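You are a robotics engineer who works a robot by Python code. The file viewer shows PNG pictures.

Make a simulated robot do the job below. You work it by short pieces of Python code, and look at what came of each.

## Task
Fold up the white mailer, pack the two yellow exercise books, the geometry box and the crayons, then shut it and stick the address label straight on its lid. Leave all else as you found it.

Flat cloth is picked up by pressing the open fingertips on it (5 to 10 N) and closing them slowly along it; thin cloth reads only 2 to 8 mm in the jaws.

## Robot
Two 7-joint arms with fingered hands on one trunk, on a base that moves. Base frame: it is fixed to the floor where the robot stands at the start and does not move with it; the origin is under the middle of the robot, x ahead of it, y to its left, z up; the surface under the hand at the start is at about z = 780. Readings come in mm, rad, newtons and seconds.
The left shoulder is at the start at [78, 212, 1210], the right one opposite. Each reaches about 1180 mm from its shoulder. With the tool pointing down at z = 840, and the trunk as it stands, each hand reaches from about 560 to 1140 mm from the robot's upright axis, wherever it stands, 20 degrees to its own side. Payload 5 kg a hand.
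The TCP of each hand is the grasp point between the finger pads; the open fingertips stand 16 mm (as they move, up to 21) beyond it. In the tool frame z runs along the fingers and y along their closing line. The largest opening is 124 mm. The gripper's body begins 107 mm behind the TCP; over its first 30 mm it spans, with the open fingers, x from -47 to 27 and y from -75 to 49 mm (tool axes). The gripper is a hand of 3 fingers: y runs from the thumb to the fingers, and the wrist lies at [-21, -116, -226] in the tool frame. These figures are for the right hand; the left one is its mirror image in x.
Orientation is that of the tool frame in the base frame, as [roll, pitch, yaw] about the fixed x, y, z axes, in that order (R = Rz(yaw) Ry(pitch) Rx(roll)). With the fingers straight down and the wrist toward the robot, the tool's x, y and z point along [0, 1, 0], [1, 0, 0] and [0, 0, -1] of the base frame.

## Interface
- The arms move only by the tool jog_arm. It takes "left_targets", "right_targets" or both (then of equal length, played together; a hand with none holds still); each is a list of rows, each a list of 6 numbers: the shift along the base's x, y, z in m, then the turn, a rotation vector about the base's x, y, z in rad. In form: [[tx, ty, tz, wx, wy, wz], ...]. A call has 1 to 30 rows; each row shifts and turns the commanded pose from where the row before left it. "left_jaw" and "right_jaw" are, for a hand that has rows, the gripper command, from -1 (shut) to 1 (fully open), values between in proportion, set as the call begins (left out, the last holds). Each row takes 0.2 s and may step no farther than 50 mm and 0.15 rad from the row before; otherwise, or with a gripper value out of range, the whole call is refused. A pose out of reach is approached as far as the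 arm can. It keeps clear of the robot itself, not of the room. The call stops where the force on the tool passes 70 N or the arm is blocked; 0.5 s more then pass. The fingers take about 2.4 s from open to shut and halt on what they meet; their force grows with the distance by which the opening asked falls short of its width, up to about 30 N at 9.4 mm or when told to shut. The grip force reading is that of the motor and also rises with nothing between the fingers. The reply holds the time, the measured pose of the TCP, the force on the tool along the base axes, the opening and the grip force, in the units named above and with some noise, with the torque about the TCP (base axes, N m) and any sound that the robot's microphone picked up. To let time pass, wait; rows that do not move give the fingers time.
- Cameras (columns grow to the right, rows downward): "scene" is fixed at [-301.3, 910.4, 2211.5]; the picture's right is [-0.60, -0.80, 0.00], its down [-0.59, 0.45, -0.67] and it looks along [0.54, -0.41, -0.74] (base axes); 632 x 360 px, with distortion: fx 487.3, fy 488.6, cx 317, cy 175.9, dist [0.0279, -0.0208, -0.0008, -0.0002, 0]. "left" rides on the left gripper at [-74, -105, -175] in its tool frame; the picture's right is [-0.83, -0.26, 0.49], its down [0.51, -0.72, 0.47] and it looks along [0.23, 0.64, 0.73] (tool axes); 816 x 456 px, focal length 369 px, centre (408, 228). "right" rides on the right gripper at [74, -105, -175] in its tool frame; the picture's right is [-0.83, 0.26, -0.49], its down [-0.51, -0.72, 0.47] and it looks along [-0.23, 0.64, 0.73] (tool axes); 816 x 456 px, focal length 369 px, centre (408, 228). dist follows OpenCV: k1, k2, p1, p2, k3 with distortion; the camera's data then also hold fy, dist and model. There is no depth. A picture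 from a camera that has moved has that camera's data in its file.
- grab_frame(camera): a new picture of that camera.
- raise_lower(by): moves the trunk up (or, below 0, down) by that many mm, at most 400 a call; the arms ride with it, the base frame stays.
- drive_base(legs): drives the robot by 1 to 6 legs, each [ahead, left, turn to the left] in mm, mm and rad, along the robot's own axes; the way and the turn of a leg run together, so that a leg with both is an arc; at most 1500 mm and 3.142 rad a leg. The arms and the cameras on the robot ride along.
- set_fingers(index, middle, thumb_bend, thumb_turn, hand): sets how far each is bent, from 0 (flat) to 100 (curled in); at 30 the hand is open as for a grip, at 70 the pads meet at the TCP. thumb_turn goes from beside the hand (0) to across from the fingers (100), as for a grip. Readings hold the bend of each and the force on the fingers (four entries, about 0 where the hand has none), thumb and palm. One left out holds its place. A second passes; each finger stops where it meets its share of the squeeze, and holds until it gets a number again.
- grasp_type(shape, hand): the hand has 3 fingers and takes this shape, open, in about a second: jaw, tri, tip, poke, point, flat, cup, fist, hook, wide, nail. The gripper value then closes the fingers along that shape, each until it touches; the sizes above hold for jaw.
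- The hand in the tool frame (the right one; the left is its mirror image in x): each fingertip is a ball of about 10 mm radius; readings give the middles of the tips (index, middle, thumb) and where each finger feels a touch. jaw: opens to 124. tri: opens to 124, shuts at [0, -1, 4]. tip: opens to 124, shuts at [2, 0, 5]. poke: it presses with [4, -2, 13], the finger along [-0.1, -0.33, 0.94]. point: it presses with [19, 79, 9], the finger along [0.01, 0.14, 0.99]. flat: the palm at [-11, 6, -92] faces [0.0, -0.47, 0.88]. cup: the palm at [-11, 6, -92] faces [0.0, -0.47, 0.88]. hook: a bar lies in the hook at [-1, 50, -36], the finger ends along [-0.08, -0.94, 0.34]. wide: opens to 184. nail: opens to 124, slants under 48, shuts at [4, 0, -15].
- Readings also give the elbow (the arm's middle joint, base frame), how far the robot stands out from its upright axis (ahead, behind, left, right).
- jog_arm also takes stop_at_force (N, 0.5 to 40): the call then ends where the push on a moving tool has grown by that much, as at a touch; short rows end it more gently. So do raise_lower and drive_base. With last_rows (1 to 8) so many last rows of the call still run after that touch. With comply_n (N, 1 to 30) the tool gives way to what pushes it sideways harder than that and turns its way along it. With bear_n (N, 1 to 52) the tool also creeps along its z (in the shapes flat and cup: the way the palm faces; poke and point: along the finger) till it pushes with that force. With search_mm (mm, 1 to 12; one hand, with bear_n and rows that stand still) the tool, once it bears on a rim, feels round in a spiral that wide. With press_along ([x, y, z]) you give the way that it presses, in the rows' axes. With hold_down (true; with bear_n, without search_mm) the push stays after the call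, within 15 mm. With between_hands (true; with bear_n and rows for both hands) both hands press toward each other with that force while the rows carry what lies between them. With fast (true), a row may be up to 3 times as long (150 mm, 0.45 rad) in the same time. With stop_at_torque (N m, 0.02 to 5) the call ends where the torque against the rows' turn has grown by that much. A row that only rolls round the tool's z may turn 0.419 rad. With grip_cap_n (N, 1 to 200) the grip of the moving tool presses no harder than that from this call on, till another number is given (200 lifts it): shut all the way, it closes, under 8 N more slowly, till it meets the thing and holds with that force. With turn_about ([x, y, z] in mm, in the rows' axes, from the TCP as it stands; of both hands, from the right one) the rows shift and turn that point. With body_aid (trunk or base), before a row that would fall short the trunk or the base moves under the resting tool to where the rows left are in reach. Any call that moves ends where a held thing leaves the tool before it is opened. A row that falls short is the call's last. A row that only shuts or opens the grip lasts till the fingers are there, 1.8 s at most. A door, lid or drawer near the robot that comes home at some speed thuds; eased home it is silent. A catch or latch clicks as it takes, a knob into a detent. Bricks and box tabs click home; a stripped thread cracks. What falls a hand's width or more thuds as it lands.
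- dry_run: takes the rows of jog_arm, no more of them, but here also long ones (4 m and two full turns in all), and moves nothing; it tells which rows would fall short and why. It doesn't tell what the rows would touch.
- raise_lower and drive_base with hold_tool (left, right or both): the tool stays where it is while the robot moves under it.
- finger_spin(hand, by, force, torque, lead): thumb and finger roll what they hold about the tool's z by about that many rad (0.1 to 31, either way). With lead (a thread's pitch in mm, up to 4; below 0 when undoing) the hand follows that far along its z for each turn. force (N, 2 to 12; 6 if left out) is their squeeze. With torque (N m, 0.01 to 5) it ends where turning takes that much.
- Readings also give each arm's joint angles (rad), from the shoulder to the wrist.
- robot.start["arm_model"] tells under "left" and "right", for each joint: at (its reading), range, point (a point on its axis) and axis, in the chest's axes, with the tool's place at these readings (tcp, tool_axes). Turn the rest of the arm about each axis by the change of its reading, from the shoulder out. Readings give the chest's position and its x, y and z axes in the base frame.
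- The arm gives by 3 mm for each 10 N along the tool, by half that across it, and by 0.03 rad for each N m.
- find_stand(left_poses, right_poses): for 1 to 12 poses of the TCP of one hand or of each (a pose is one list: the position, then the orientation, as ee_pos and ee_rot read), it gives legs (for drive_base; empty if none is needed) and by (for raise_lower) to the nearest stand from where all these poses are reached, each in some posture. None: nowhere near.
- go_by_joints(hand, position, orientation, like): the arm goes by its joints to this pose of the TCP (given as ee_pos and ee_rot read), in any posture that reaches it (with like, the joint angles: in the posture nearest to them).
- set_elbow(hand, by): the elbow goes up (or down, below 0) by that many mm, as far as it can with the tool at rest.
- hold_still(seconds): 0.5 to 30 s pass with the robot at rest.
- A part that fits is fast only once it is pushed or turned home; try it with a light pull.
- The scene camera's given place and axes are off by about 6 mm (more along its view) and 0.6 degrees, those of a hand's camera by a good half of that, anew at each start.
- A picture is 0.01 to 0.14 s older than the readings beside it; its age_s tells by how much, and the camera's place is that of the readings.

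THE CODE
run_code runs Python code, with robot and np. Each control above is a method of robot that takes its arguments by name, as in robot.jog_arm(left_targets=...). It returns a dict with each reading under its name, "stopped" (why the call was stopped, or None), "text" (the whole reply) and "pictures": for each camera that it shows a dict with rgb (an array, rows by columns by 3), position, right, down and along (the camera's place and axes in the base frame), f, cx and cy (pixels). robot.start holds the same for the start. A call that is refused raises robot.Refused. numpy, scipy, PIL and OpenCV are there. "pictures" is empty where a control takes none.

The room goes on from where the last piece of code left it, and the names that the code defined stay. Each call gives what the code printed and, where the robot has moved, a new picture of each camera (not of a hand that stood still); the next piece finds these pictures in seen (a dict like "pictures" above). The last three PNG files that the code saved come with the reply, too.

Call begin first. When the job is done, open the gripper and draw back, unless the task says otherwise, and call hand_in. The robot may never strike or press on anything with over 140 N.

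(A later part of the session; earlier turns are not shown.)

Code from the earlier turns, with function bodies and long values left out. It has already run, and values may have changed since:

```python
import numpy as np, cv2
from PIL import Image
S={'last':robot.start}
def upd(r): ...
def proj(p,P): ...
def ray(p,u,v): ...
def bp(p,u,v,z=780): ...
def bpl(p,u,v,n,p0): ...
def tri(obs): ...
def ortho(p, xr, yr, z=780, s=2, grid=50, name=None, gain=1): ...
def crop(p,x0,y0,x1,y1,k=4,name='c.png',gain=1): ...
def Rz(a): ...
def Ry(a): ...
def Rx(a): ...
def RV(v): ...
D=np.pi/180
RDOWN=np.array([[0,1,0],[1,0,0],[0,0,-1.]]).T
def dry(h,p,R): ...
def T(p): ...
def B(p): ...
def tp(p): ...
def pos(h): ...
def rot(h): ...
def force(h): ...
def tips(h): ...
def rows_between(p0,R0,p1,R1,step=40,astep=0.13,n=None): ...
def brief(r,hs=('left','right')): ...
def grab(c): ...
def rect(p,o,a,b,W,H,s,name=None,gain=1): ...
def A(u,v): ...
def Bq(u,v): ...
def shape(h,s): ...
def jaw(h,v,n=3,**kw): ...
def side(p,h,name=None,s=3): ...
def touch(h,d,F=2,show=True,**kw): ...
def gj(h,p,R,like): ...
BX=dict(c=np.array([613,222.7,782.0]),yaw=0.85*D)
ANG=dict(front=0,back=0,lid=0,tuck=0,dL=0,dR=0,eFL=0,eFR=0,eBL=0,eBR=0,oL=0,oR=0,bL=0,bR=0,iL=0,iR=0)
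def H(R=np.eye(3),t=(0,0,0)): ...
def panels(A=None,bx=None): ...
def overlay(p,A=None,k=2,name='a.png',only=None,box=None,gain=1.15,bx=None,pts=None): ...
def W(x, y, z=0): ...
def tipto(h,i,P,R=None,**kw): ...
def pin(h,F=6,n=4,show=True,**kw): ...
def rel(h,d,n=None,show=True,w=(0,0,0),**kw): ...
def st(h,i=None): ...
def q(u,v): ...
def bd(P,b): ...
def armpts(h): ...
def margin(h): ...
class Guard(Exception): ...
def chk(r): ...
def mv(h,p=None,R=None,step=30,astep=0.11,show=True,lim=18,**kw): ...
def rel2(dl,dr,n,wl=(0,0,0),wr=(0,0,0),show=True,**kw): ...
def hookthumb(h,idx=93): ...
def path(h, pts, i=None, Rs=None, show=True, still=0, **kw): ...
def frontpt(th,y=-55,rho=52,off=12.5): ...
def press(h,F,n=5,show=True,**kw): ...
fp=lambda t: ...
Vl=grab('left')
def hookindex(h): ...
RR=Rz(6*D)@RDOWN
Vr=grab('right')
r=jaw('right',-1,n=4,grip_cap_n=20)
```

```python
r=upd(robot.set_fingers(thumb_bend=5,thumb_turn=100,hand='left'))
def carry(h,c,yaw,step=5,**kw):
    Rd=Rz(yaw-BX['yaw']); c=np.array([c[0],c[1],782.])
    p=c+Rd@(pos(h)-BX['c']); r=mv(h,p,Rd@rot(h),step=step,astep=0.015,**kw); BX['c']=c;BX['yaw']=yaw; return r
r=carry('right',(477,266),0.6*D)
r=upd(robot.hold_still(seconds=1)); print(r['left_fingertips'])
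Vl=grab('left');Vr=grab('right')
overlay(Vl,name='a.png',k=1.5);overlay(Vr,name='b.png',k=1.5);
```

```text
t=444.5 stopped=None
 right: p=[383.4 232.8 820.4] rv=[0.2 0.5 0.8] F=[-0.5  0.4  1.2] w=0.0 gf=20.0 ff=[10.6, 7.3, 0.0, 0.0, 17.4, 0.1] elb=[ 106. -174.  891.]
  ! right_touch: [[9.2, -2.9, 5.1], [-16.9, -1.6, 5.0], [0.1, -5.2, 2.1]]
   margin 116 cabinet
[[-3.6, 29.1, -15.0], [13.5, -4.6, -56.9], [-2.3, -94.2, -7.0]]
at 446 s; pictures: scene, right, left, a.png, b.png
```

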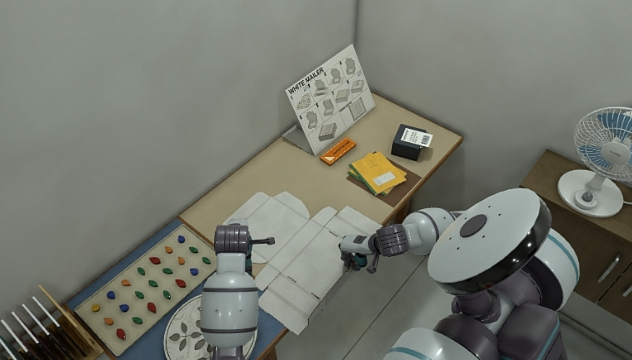

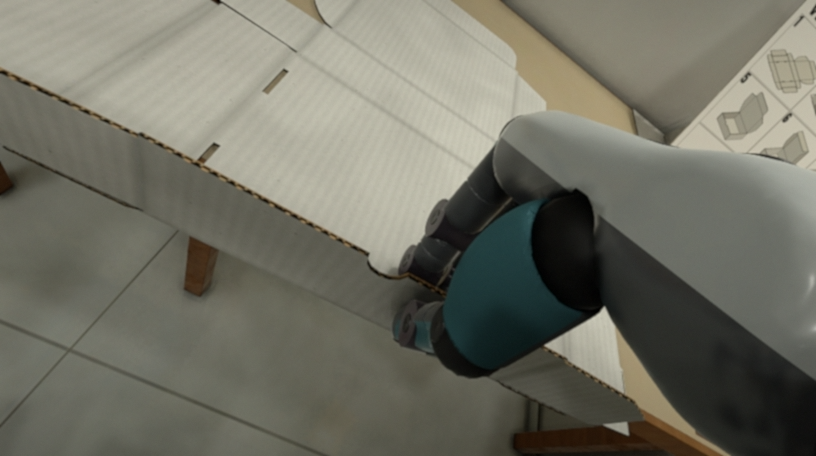

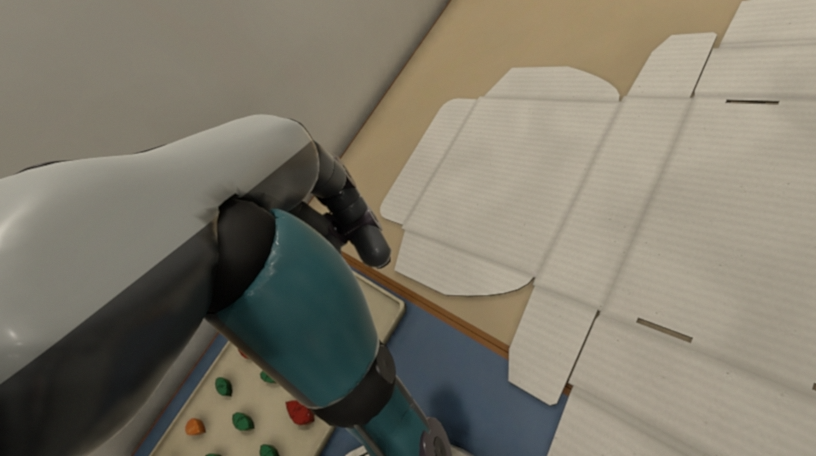

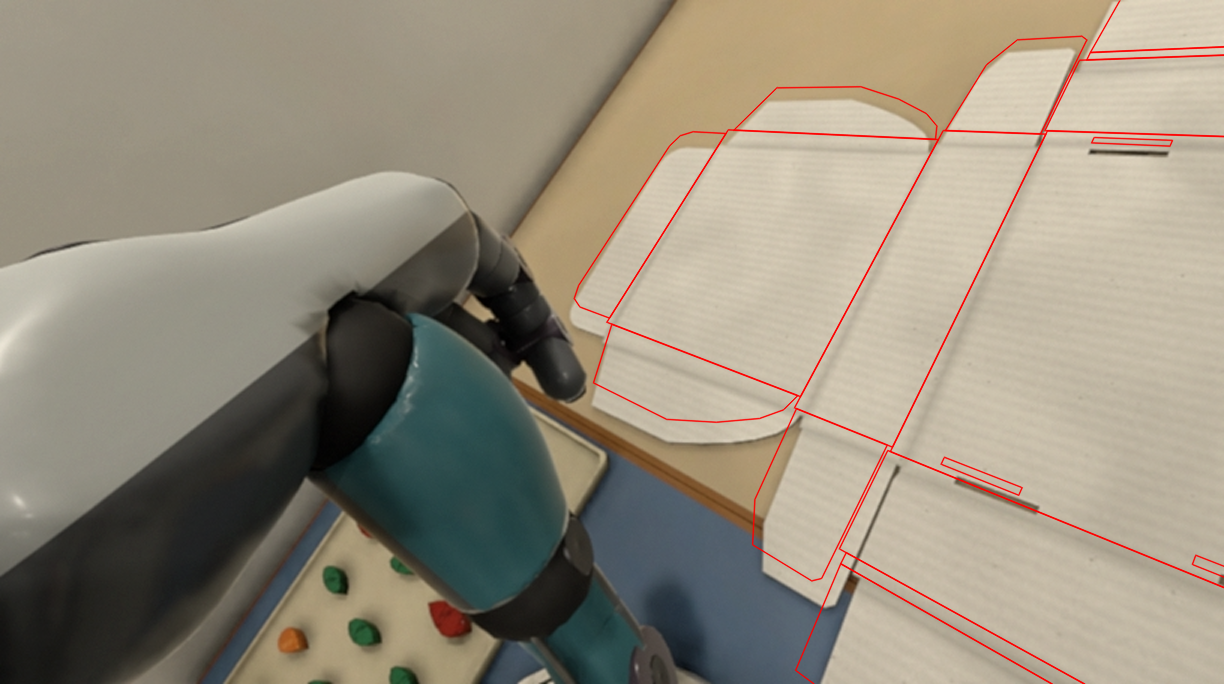

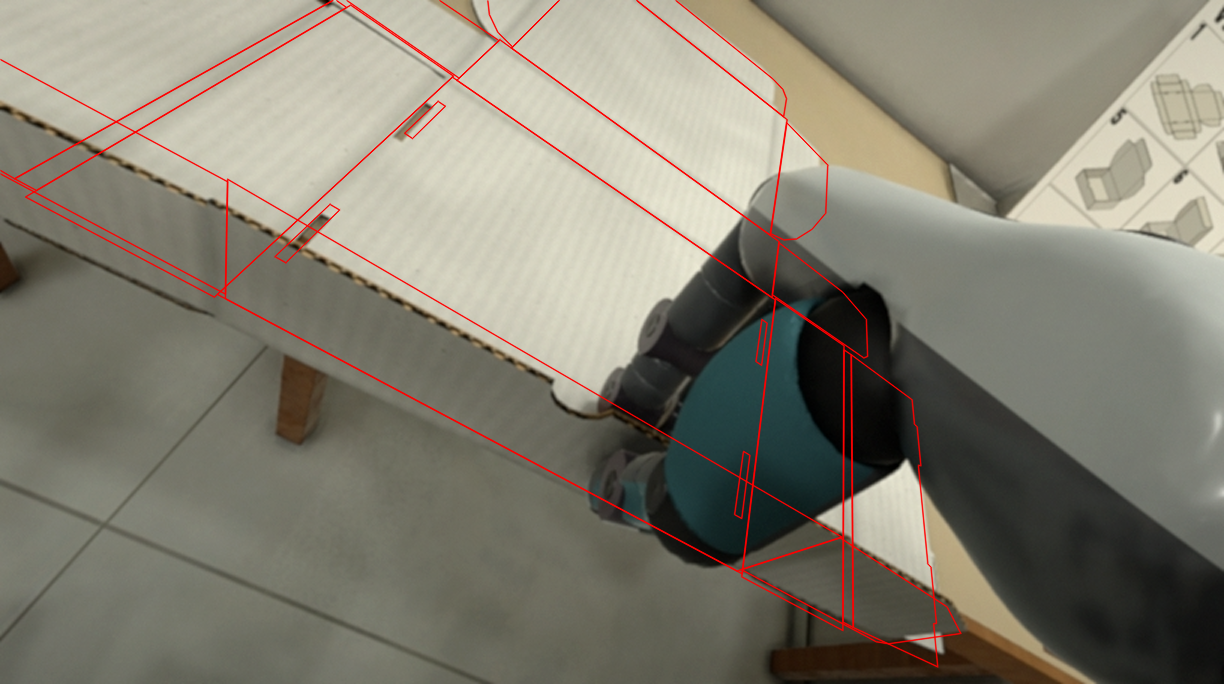

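```python
from scipy.optimize import least_squares
def fitbox(obs,free=(),setit=True):
    # obs: (picture, u, v, k, panel, local xy[z]) ; fits x,y,yaw and the named angles
    def un(x): return dict(c=np.array([x[0],x[1],782.]),yaw=x[2]*D),dict(zip(free,x[3:]))
    def res(x):
        bx,A=un(x);P=panels(A,bx);o=[]
        for p,u,v,k,n,l in obs:
            l=list(l)+[0]*(3-len(l)); o+=list(proj(p,(P['_'+n]@np.array(l+[1.]))[:3])-[(u+.5)/k-.5,(v+.5)/k-.5])
        return np.array(o)
    s=least_squares(res,[BX['c'][0],BX['c'][1],BX['yaw']/D]+[ANG[f] for f in free]); bx,A=un(s.x)
    print('fit',s.x.round(1),'res',np.abs(s.fun).max().round(1))
    if setit: BX.update(bx);ANG.update(A)
fitbox([(Vl,1128,153,1.5,'floor',(51,-117.8,1)),(Vl,997,494,1.5,'floor',(51,117.8,1)),(Vr,413,122,1.5,'floor',(51,117.8,1))])
RL=Rz(-10*D)@Ry(15*D)@RDOWN
r=tipto('left',0,W(430,40,130),RL)
piv=np.array([416.5,266,780.5]); p0=pos('right');R0=rot('right')
for a in (5,10,14):
    Rd=Rz(0.6*D)@Ry(-a*D)@Rz(-0.6*D)
    r=mv('right',piv+Rd@(p0-piv),Rd@R0,step=3,astep=0.02,show=False); r=upd(robot.hold_still(seconds=0.5)); print(a,T(r['right_mean force']).round(1),r['right_finger forces'])
Vl=grab('left'); Image.fromarray(Vl['rgb']).resize((1224,684),Image.BICUBIC).save('a.png')
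```

```text
fit [472.  269.2   2.9] res 4.2
t=449.1 stopped=None
 left: p=[867.9 339.3 905.9] rv=[  1.4  14.9 -10.1] F=[ 1.1 -0.3 -0.3] w=108.3 gf=0.0 ff=[0.0, 0.0, 0.0, 0.0, 0.1, 0.0] elb=[ 408.  534. 1107.]
  ! right_touch: [[8.9, -3.4, 3.7], [-14.9, -2.0, 3.4], [-1.0, -5.2, 3.1]]
   margin 154 wallB
5 [0.1 1.2 3.8] [12.0, 7.0, 0.1, 0.0, 18.5, 0.1]
10 [-2.9  0.4  5.4] [10.8, 6.9, 0.0, 0.0, 19.9, 0.0]
14 [-2.2  0.7  5.3] [10.7, 6.8, 0.1, 0.0, 19.9, 0.1]
at 454 s; pictures: scene, right, left, a.png
```

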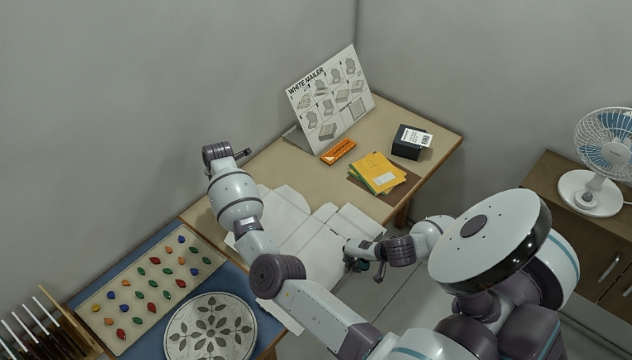

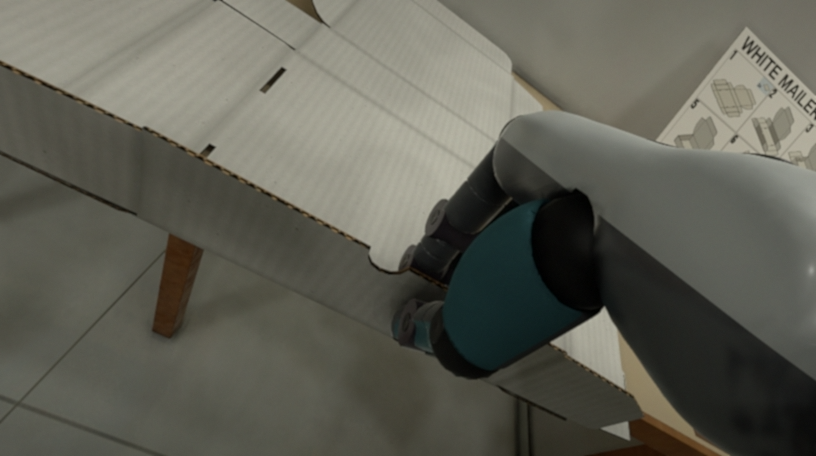

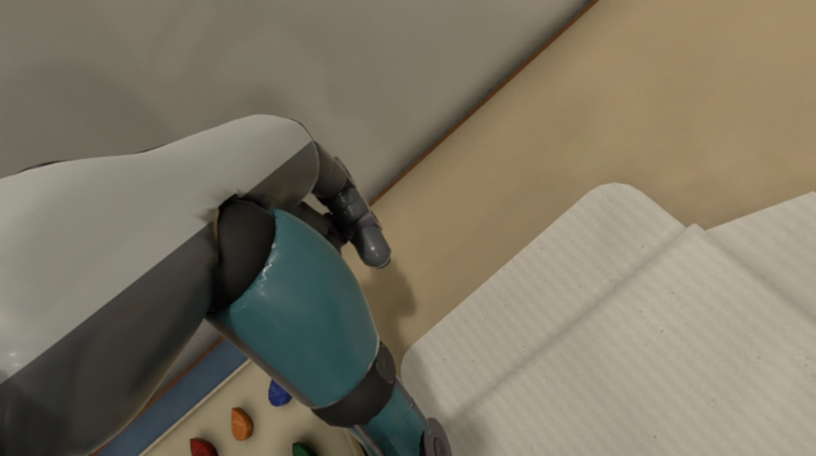

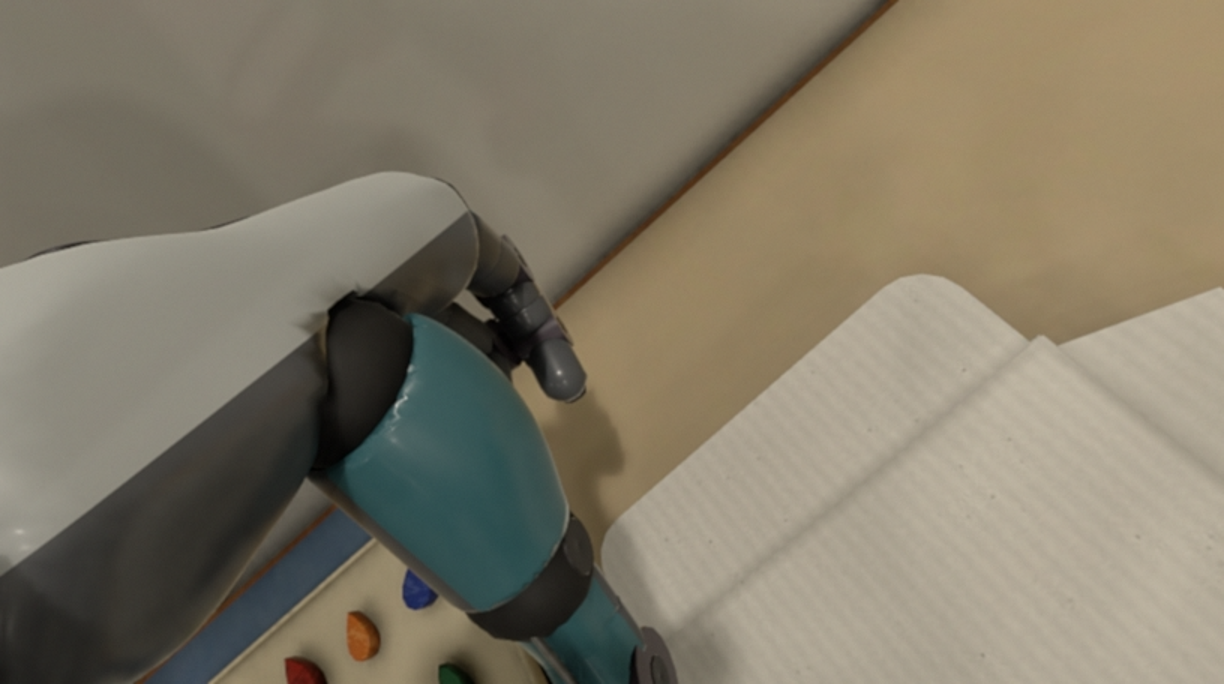

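```python
Va=Vl
r=mv('left',pos('left')+[-10,70,10])
Vb=grab('left')
Image.fromarray(np.hstack([cv2.resize(v['rgb'][100:456,360:816],None,fx=1.8,fy=1.8,interpolation=cv2.INTER_CUBIC) for v in (Va,Vb)])).save('a.png')
```

```text
t=454.6 stopped=None
 left: p=[857.4 407.5 913.9] rv=[  1.4  14.7 -10.2] F=[-0.2  0.4 -0.4] w=108.3 gf=0.0 ff=[0.0, 0.1, 0.0, 0.0, 0.0, 0.1] elb=[ 404.  606. 1082.]
  ! right_touch: [[9.2, -2.7, 4.2], [-15.3, -1.5, 4.4], [1.2, -4.2, 3.3]]
   margin 166 wallB
at 455 s; pictures: scene, left, a.png
```

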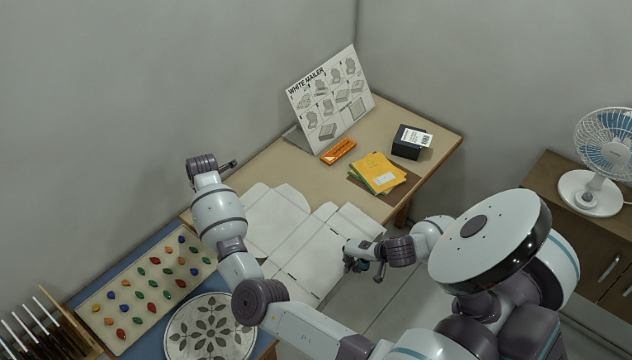

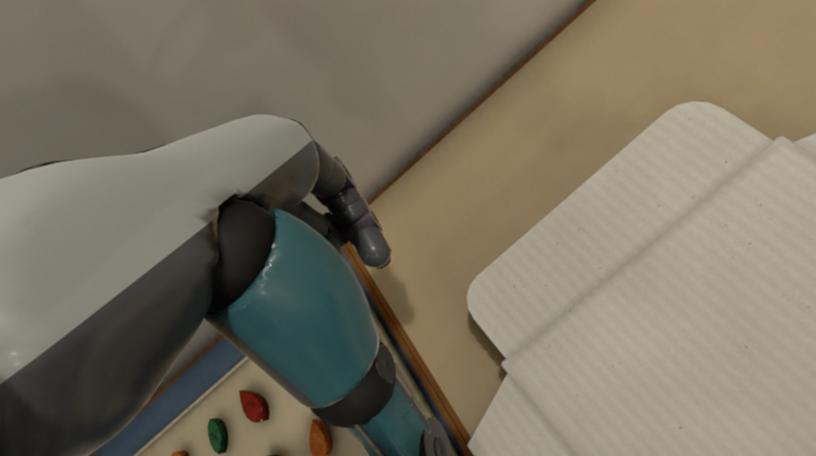

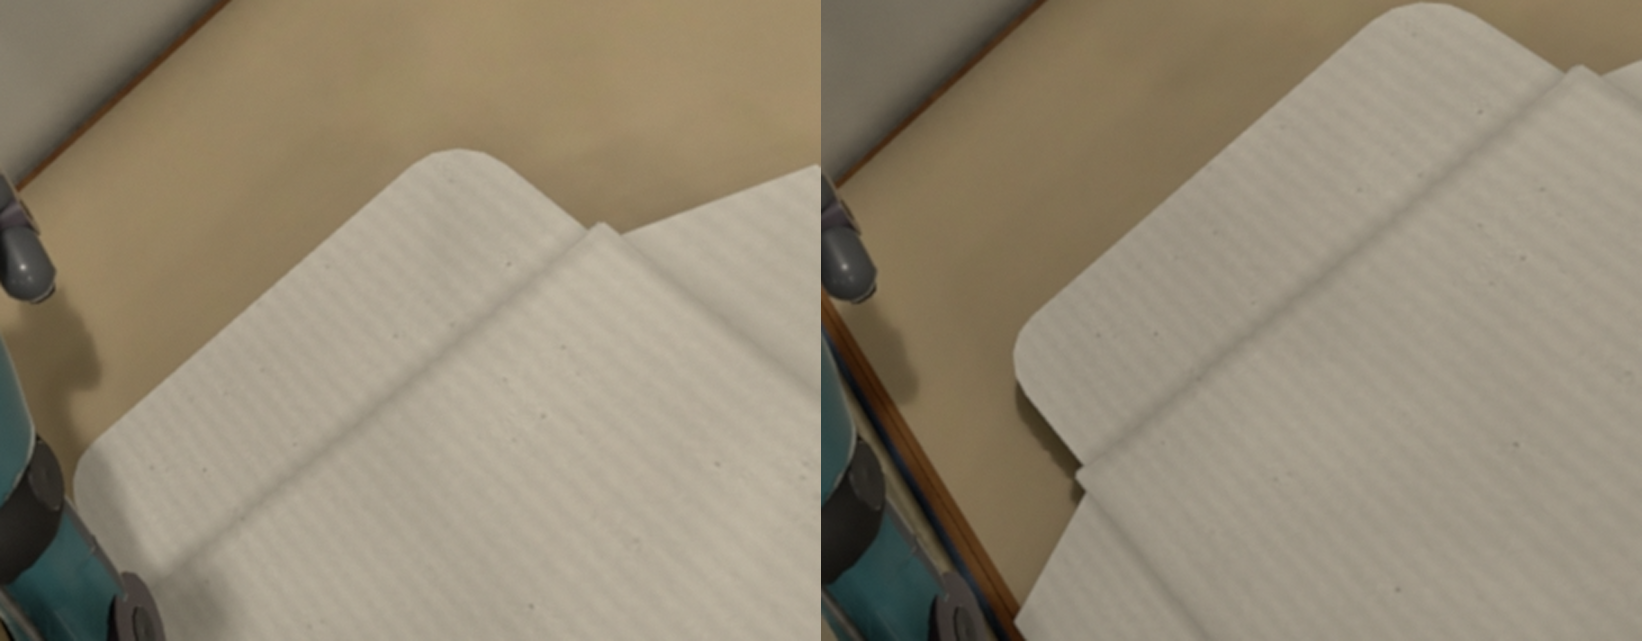

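```python
qa=lambda u,v:(Va,360+u/1.8,100+v/1.8); qb=lambda u,v:(Vb,360+(u-821)/1.8,100+v/1.8)
Xs=[]
for a,b in [((601,222),(1579,65)),((509,264),(1480,112)),((205,470),(1156,334)),((543,416),(1523,257)),((327,267),(1284,127))]:
    X,e=tri([qa(*a),qb(*b)]);print(X.round(1),e);Xs.append(X)
z=Xs[4][2]+1
for uv in [(1040,316),(1200,174),(1370,24)]: print(bp(*qb(*uv),z).round(1))
```

```text
[814.  188.  857.8] [array([-0.1, -0. ]), array([0.1, 0.1])]
[820.6 214.9 855.6] [array([-0.5, -0.4]), array([0.6, 0.3])]
[828.8 339.8 841.7] [array([-1.1, -1.1]), array([1.2, 1. ])]
[780.3 239.7 848.7] [array([0.3, 0.2]), array([-0.3, -0.1])]
[856.2 257.6 856.7] [array([-1.1, -0.9]), array([1.2, 0.9])]
[858.6 369.  857.7]
[862.7 289.7 857.7]
[866.4 212.5 857.7]
at 455 s; pictures: none, as the robot has not moved
```

```python
r=upd(robot.set_fingers(middle=15,thumb_bend=0,hand='left')); r=upd(robot.hold_still(seconds=2.5)); print(r['left_fingertips'])
RL=Rz(-5*D)@Ry(15*D)@RDOWN
r=tipto('left',0,[893,310,900],RL,show=False)
r=tipto('left',0,[893,310,832],RL,step=12); print(tips('left').round())
r=tipto('left',0,[852,310,832],RL,step=8); print(tips('left').round())
Vl=grab('left'); Image.fromarray(Vl['rgb']).resize((1224,684),Image.BICUBIC).save('a.png')
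```

```text
[[-4.4, 29.2, -14.4], [15.7, 87.0, -0.7], [-3.4, -96.6, -9.1]]
t=461.3 stopped=None
 left: p=[862.  316.9 827.7] rv=[ 0.3 15.  -4.8] F=[ 0.6 -0.   0.3] w=110.5 gf=0.1 ff=[0.0, 0.0, 0.0, 0.0, 0.0, 0.0] elb=[ 410.  524. 1083.]
  ! right_touch: [[6.9, -2.2, 4.0], [-15.3, -0.8, 4.3], [1.6, -4.5, 3.3]]
   margin 163 wallB
[[893. 310. 834.]
 [963. 324. 804.]
 [771. 321. 861.]]
t=463.0 stopped=None
 left: p=[823.1 320.  826.4] rv=[ 0.8 14.6 -4.7] F=[10.   1.7  2. ] w=117.4 gf=5.0 ff=[10.2, 0.0, 0.0, 0.0, 0.0, 0.0] elb=[ 395.  582. 1045.]
  ! left_touch: [[-4.3, 29.5, -10.7], -, -]
  ! right_touch: [[5.5, -1.8, 2.3], [-15.0, -1.8, 1.9], [0.2, -7.0, 4.8]]
   margin 194 table
[[860. 313. 831.]
 [925. 327. 803.]
 [732. 324. 860.]]
at 463 s; pictures: scene, left, a.png
```

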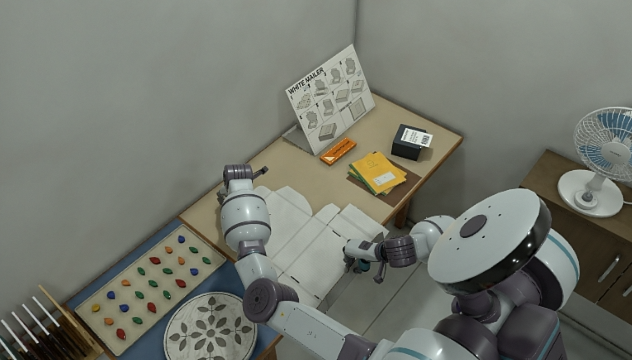

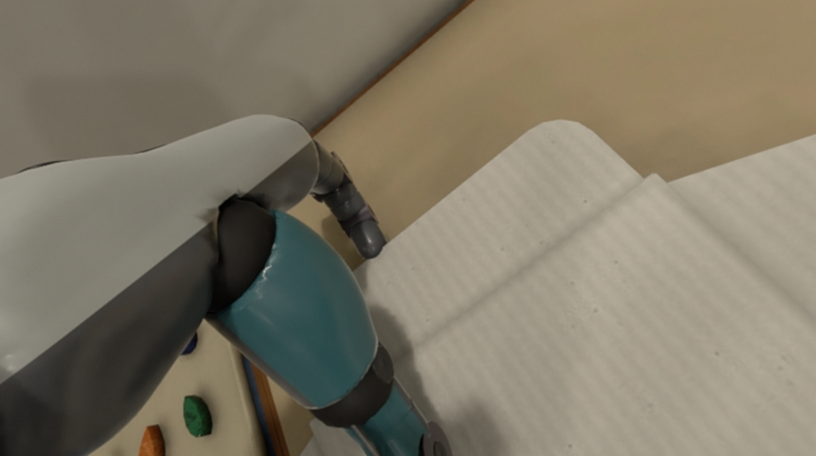

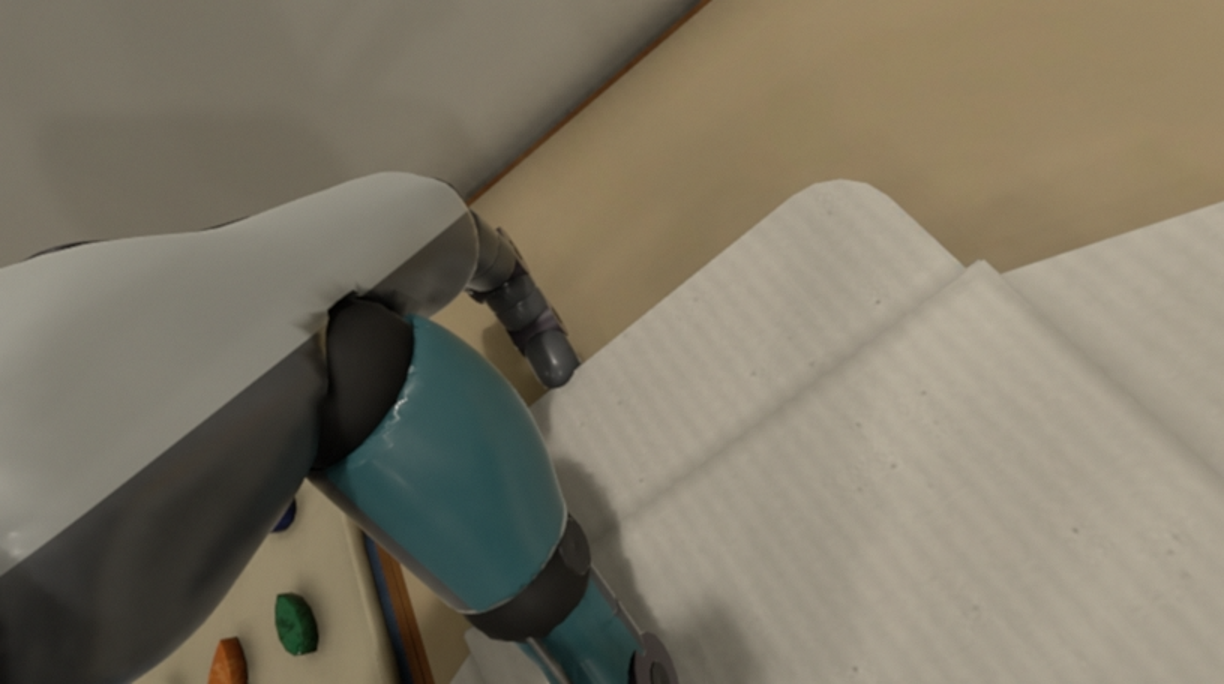

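```python
r=rel('left',[35,0,0],n=5)
r=rel('left',[0,0,70],n=4)
for a in (17,19.5):
    Rd=Rz(0.6*D)@Ry(-a*D)@Rz(-0.6*D)
    r=mv('right',piv+Rd@(p0-piv),Rd@R0,step=3,astep=0.02,show=False); r=upd(robot.hold_still(seconds=0.5)); print(a,T(r['right_mean force']).round(1),r['right_finger forces'])
Va=grab('left'); sc=grab('scene')
def tilted(a,sag):
    P=panels({'back':-sag,'lid':-0.65*sag}); Rd=Rz(0.6*D)@Ry(-a*D)@Rz(-0.6*D)
    return {k:(v-piv)@Rd.T+piv for k,v in P.items() if k[0]!='_'}
# tuck width gives its depth
Image.fromarray(Va['rgb']).resize((1632,912),Image.BICUBIC).save('a.png'); print(S['last']['left_fingertips'])
```

```text
left tip=[888.1 311.2 832.6] F=[ 1.3  0.9 -0.3] ff=[0.0, 0.0, 0.0, 0.1, 0.0, 0.0] touch=None 
left tip=[886.5 310.5 902.4] F=[-0.1 -0.2  0.3] ff=[0.0, 0.0, 0.0, 0.0, 0.1, 0.0] touch=None 
17 [-3.4 -1.8  5.4] [11.5, 6.5, 0.0, 0.0, 21.7, 0.0]
19.5 [-4.9 -2.3  6.6] [11.3, 6.3, 0.1, 0.0, 22.6, 0.0]
[[-3.9, 28.5, -14.8], [15.5, 103.2, -2.9], [-3.4, -96.6, -9.1]]
at 471 s; pictures: scene, right, left, a.png
```

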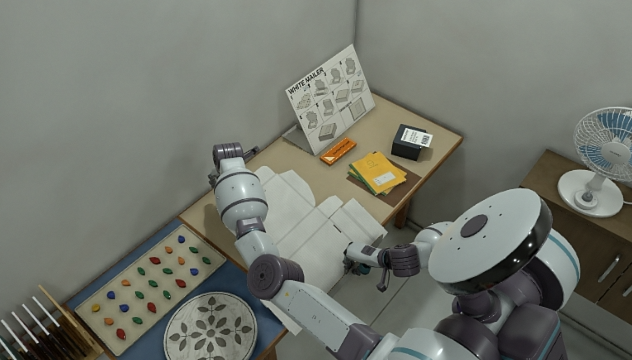

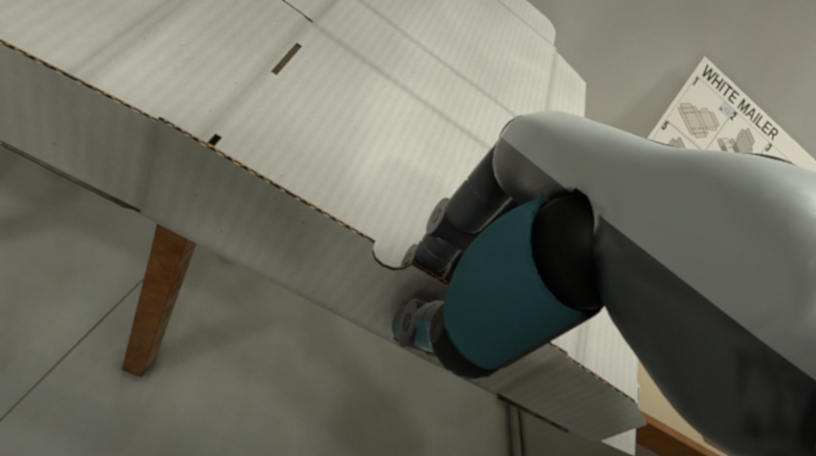

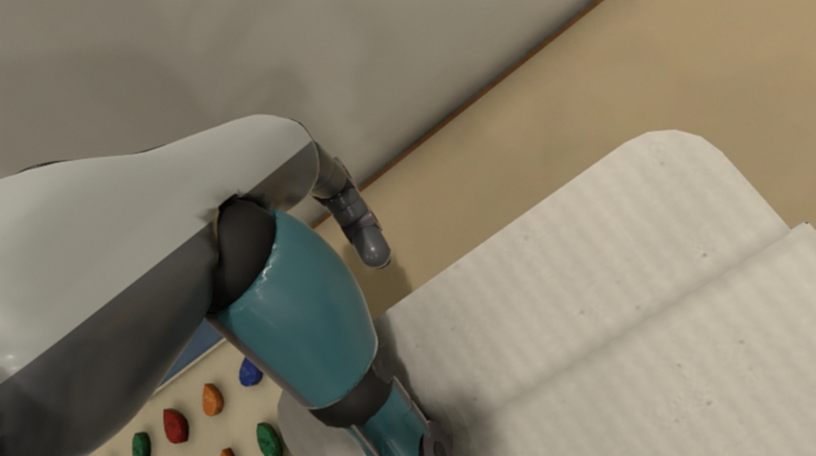

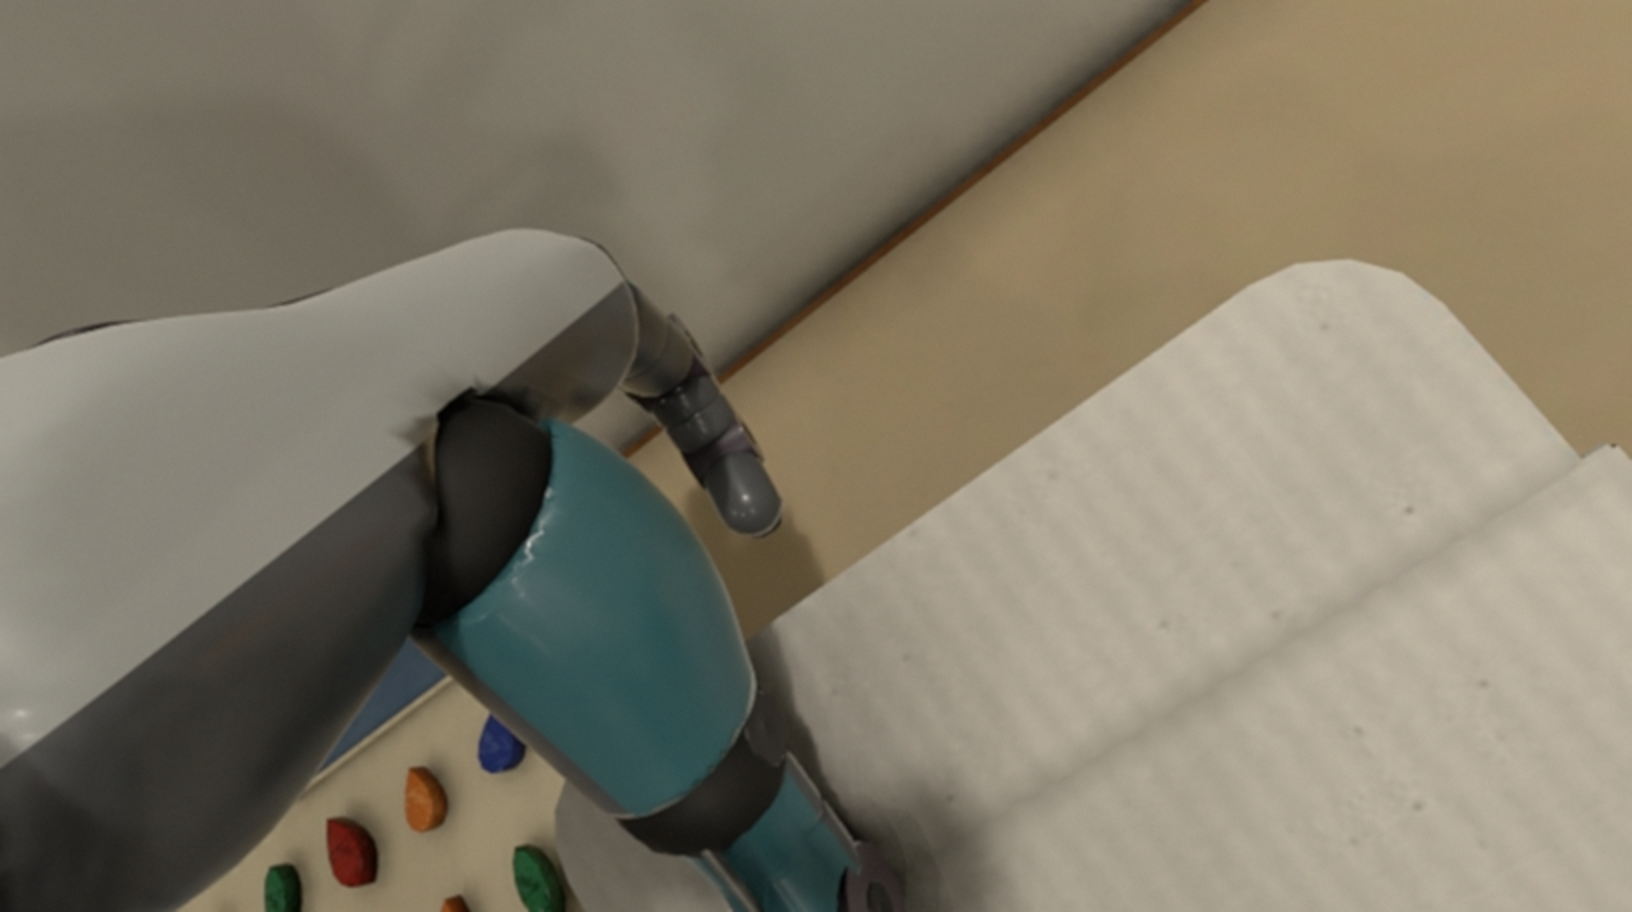

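```python
Vr=grab('right'); crop(Vr,480,0,640,130,6,'a.png')
X,e=tri([(Va,806.5,222.5),(Vr,555.5,45)]);print(X,e); print(tips('left').round(), S['last']['left_finger forces'])
for z in (X[2],X[2]+8,X[2]+16): print([bp(Va,u/2,v/2,z).round() for u,v in [(780,615),(1250,285),(556,830)]])
```

```text
[789.01412885 163.81932607 930.10433539] [array([ 7.1, -2.6]), array([-1.4, -0.3])]
[[886. 310. 902.]
 [957. 324. 872.]
 [764. 322. 929.]] [0.0, 0.1, 0.0, 0.0, 0.1, 0.0]
[array([847., 312., 930.]), array([848., 186., 930.]), array([834., 392., 930.])]
[array([844., 309., 938.]), array([846., 189., 938.]), array([832., 385., 938.])]
[array([842., 305., 946.]), array([843., 192., 946.]), array([829., 378., 946.])]
at 471 s; pictures: a.png
```

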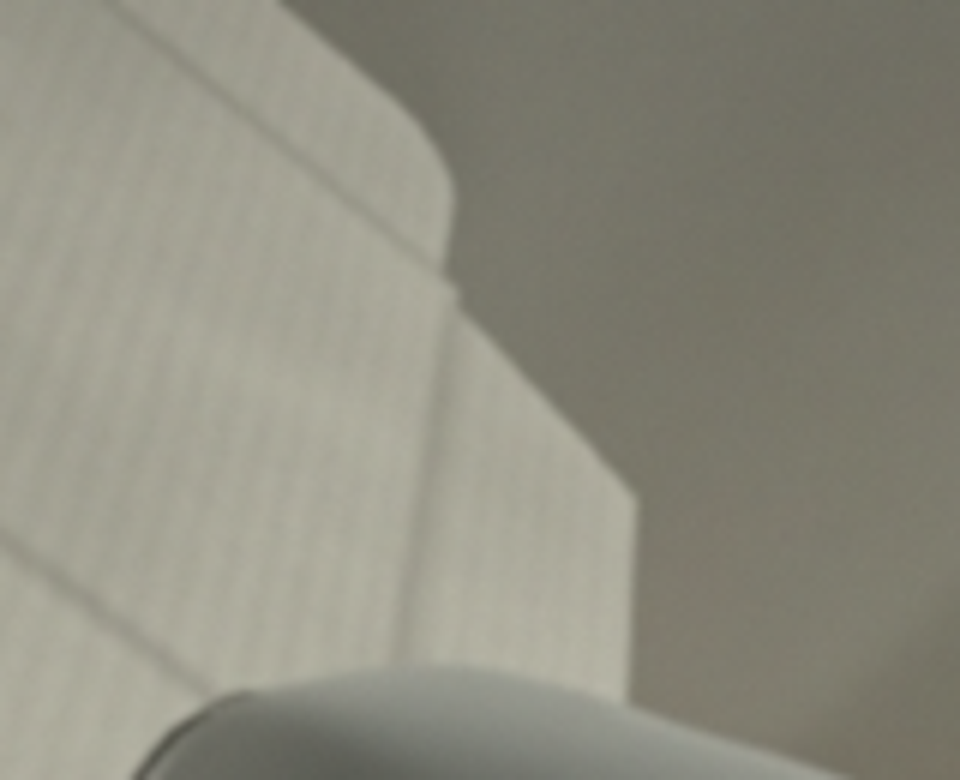

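```python
r=tipto('left',0,[880,305,852],RL,step=10); print(tips('left').round())
Va=grab('left')
r=touch('left',[-42,0,0],2.5); print(tips('left').round())
Vl=grab('left'); Image.fromarray(np.vstack([Va['rgb'],Vl['rgb']])).resize((1224,1368),Image.BICUBIC).save('a.png')
```

```text
t=472.2 stopped=None
 left: p=[848.6 311.9 846.4] rv=[ 0.9 15.  -5.1] F=[ 0.5 -0.8  1.5] w=111.6 gf=0.0 ff=[0.0, 0.1, 0.0, 0.1, 0.5, 0.1] elb=[ 405.  544. 1083.]
  ! left_touch: [-, -, [-6.3, -94.1, -1.2]]
  ! right_touch: [[8.0, -2.4, 3.2], [-16.0, -2.2, 3.0], [-0.1, -4.8, 5.0]]
   margin 176 wallB
[[879. 305. 853.]
 [950. 318. 822.]
 [757. 313. 881.]]
t=476.9 stopped=None
 left: p=[808.1 313.1 845.1] rv=[ 0.9 14.9 -5.1] F=[0.  0.2 0.3] w=114.5 gf=0.8 ff=[0.1, 0.0, 0.0, 0.0, 0.1, 0.0] elb=[ 396.  594. 1046.]
  ! right_touch: [[7.5, -2.7, 2.9], [-16.1, -1.9, 2.7], [-1.0, -5.1, 4.0]]
[[839. 306. 852.]
 [910. 320. 821.]
 [714. 291. 883.]]
at 477 s; pictures: scene, left, a.png
```

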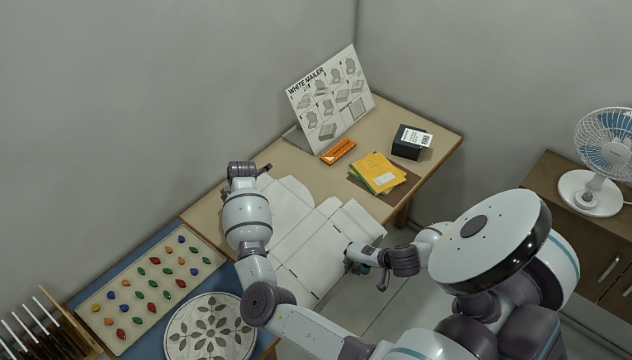

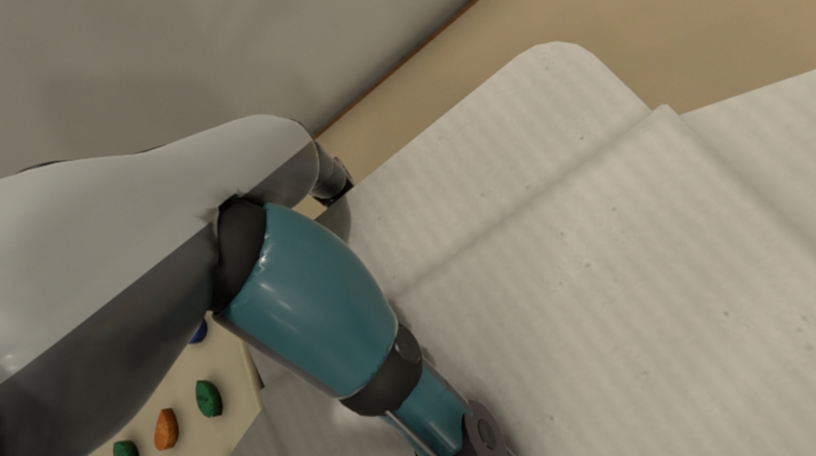

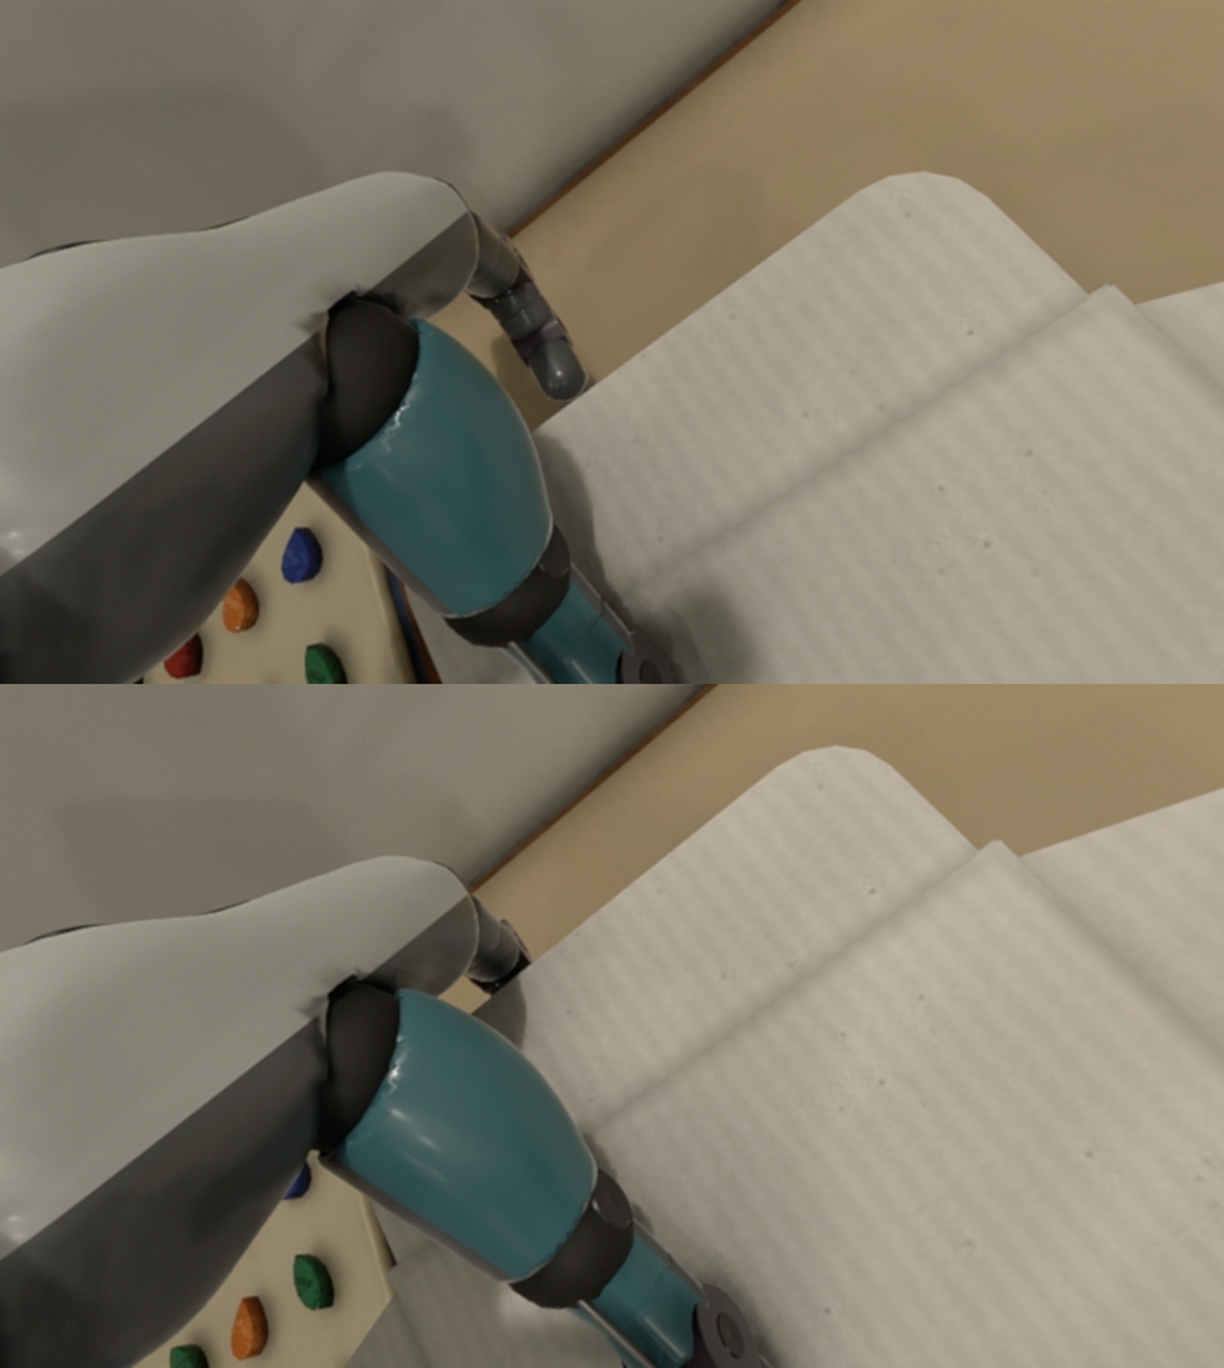

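```python
def mv2(pl,Rl,pr,Rr,n,**kw):
    a=rows_between(pos('left'),rot('left'),pl,Rl,n=n);b=rows_between(pos('right'),rot('right'),pr,Rr,n=n)
    return upd(robot.jog_arm(left_targets=a,right_targets=b,**kw))
pl0=pos('left');Rl0=rot('left')
for a,f in ((13,0.4),(6,0.8),(0,1)):
    Rd=Rz(0.6*D)@Ry(-a*D)@Rz(-0.6*D)
    r=mv2(pl0+f*np.array([11,0,6]),Rl0,piv+Rd@(p0-piv),Rd@R0,6); r=upd(robot.hold_still(seconds=0.5)); print(a,T(r['right_mean force']).round(1),T(r['left_mean force']).round(1),r['left_finger forces'],r.get('left_touch'),tips('left').round())
Vl=grab('left');Vr=grab('right')
overlay(Vr,{'back':12,'lid':3},name='a.png',k=1.5);
```

```text
13 [-4.5  0.3  7.6] [ 0.1 -0.   0.7] [0.0, 0.1, 0.0, 0.0, 0.3, 0.0] None [[839. 306. 854.]
 [910. 320. 824.]
 [714. 289. 884.]]
6 [-0.1 -0.3  0.4] [ 0.1 -0.1 -0.6] [0.3, 0.1, 0.0, 0.1, 0.0, 0.0] [[-4.0, 25.0, -22.7], None, None] [[848. 305. 856.]
 [919. 318. 825.]
 [723. 288. 886.]]
0 [-0.2  0.   0.1] [0.2 0.1 0. ] [0.5, 0.0, 0.1, 0.1, 0.1, 0.0] [[-4.4, 24.7, -22.9], None, None] [[849. 307. 858.]
 [920. 320. 827.]
 [724. 290. 888.]]
at 483 s; pictures: scene, right, left, a.png
```

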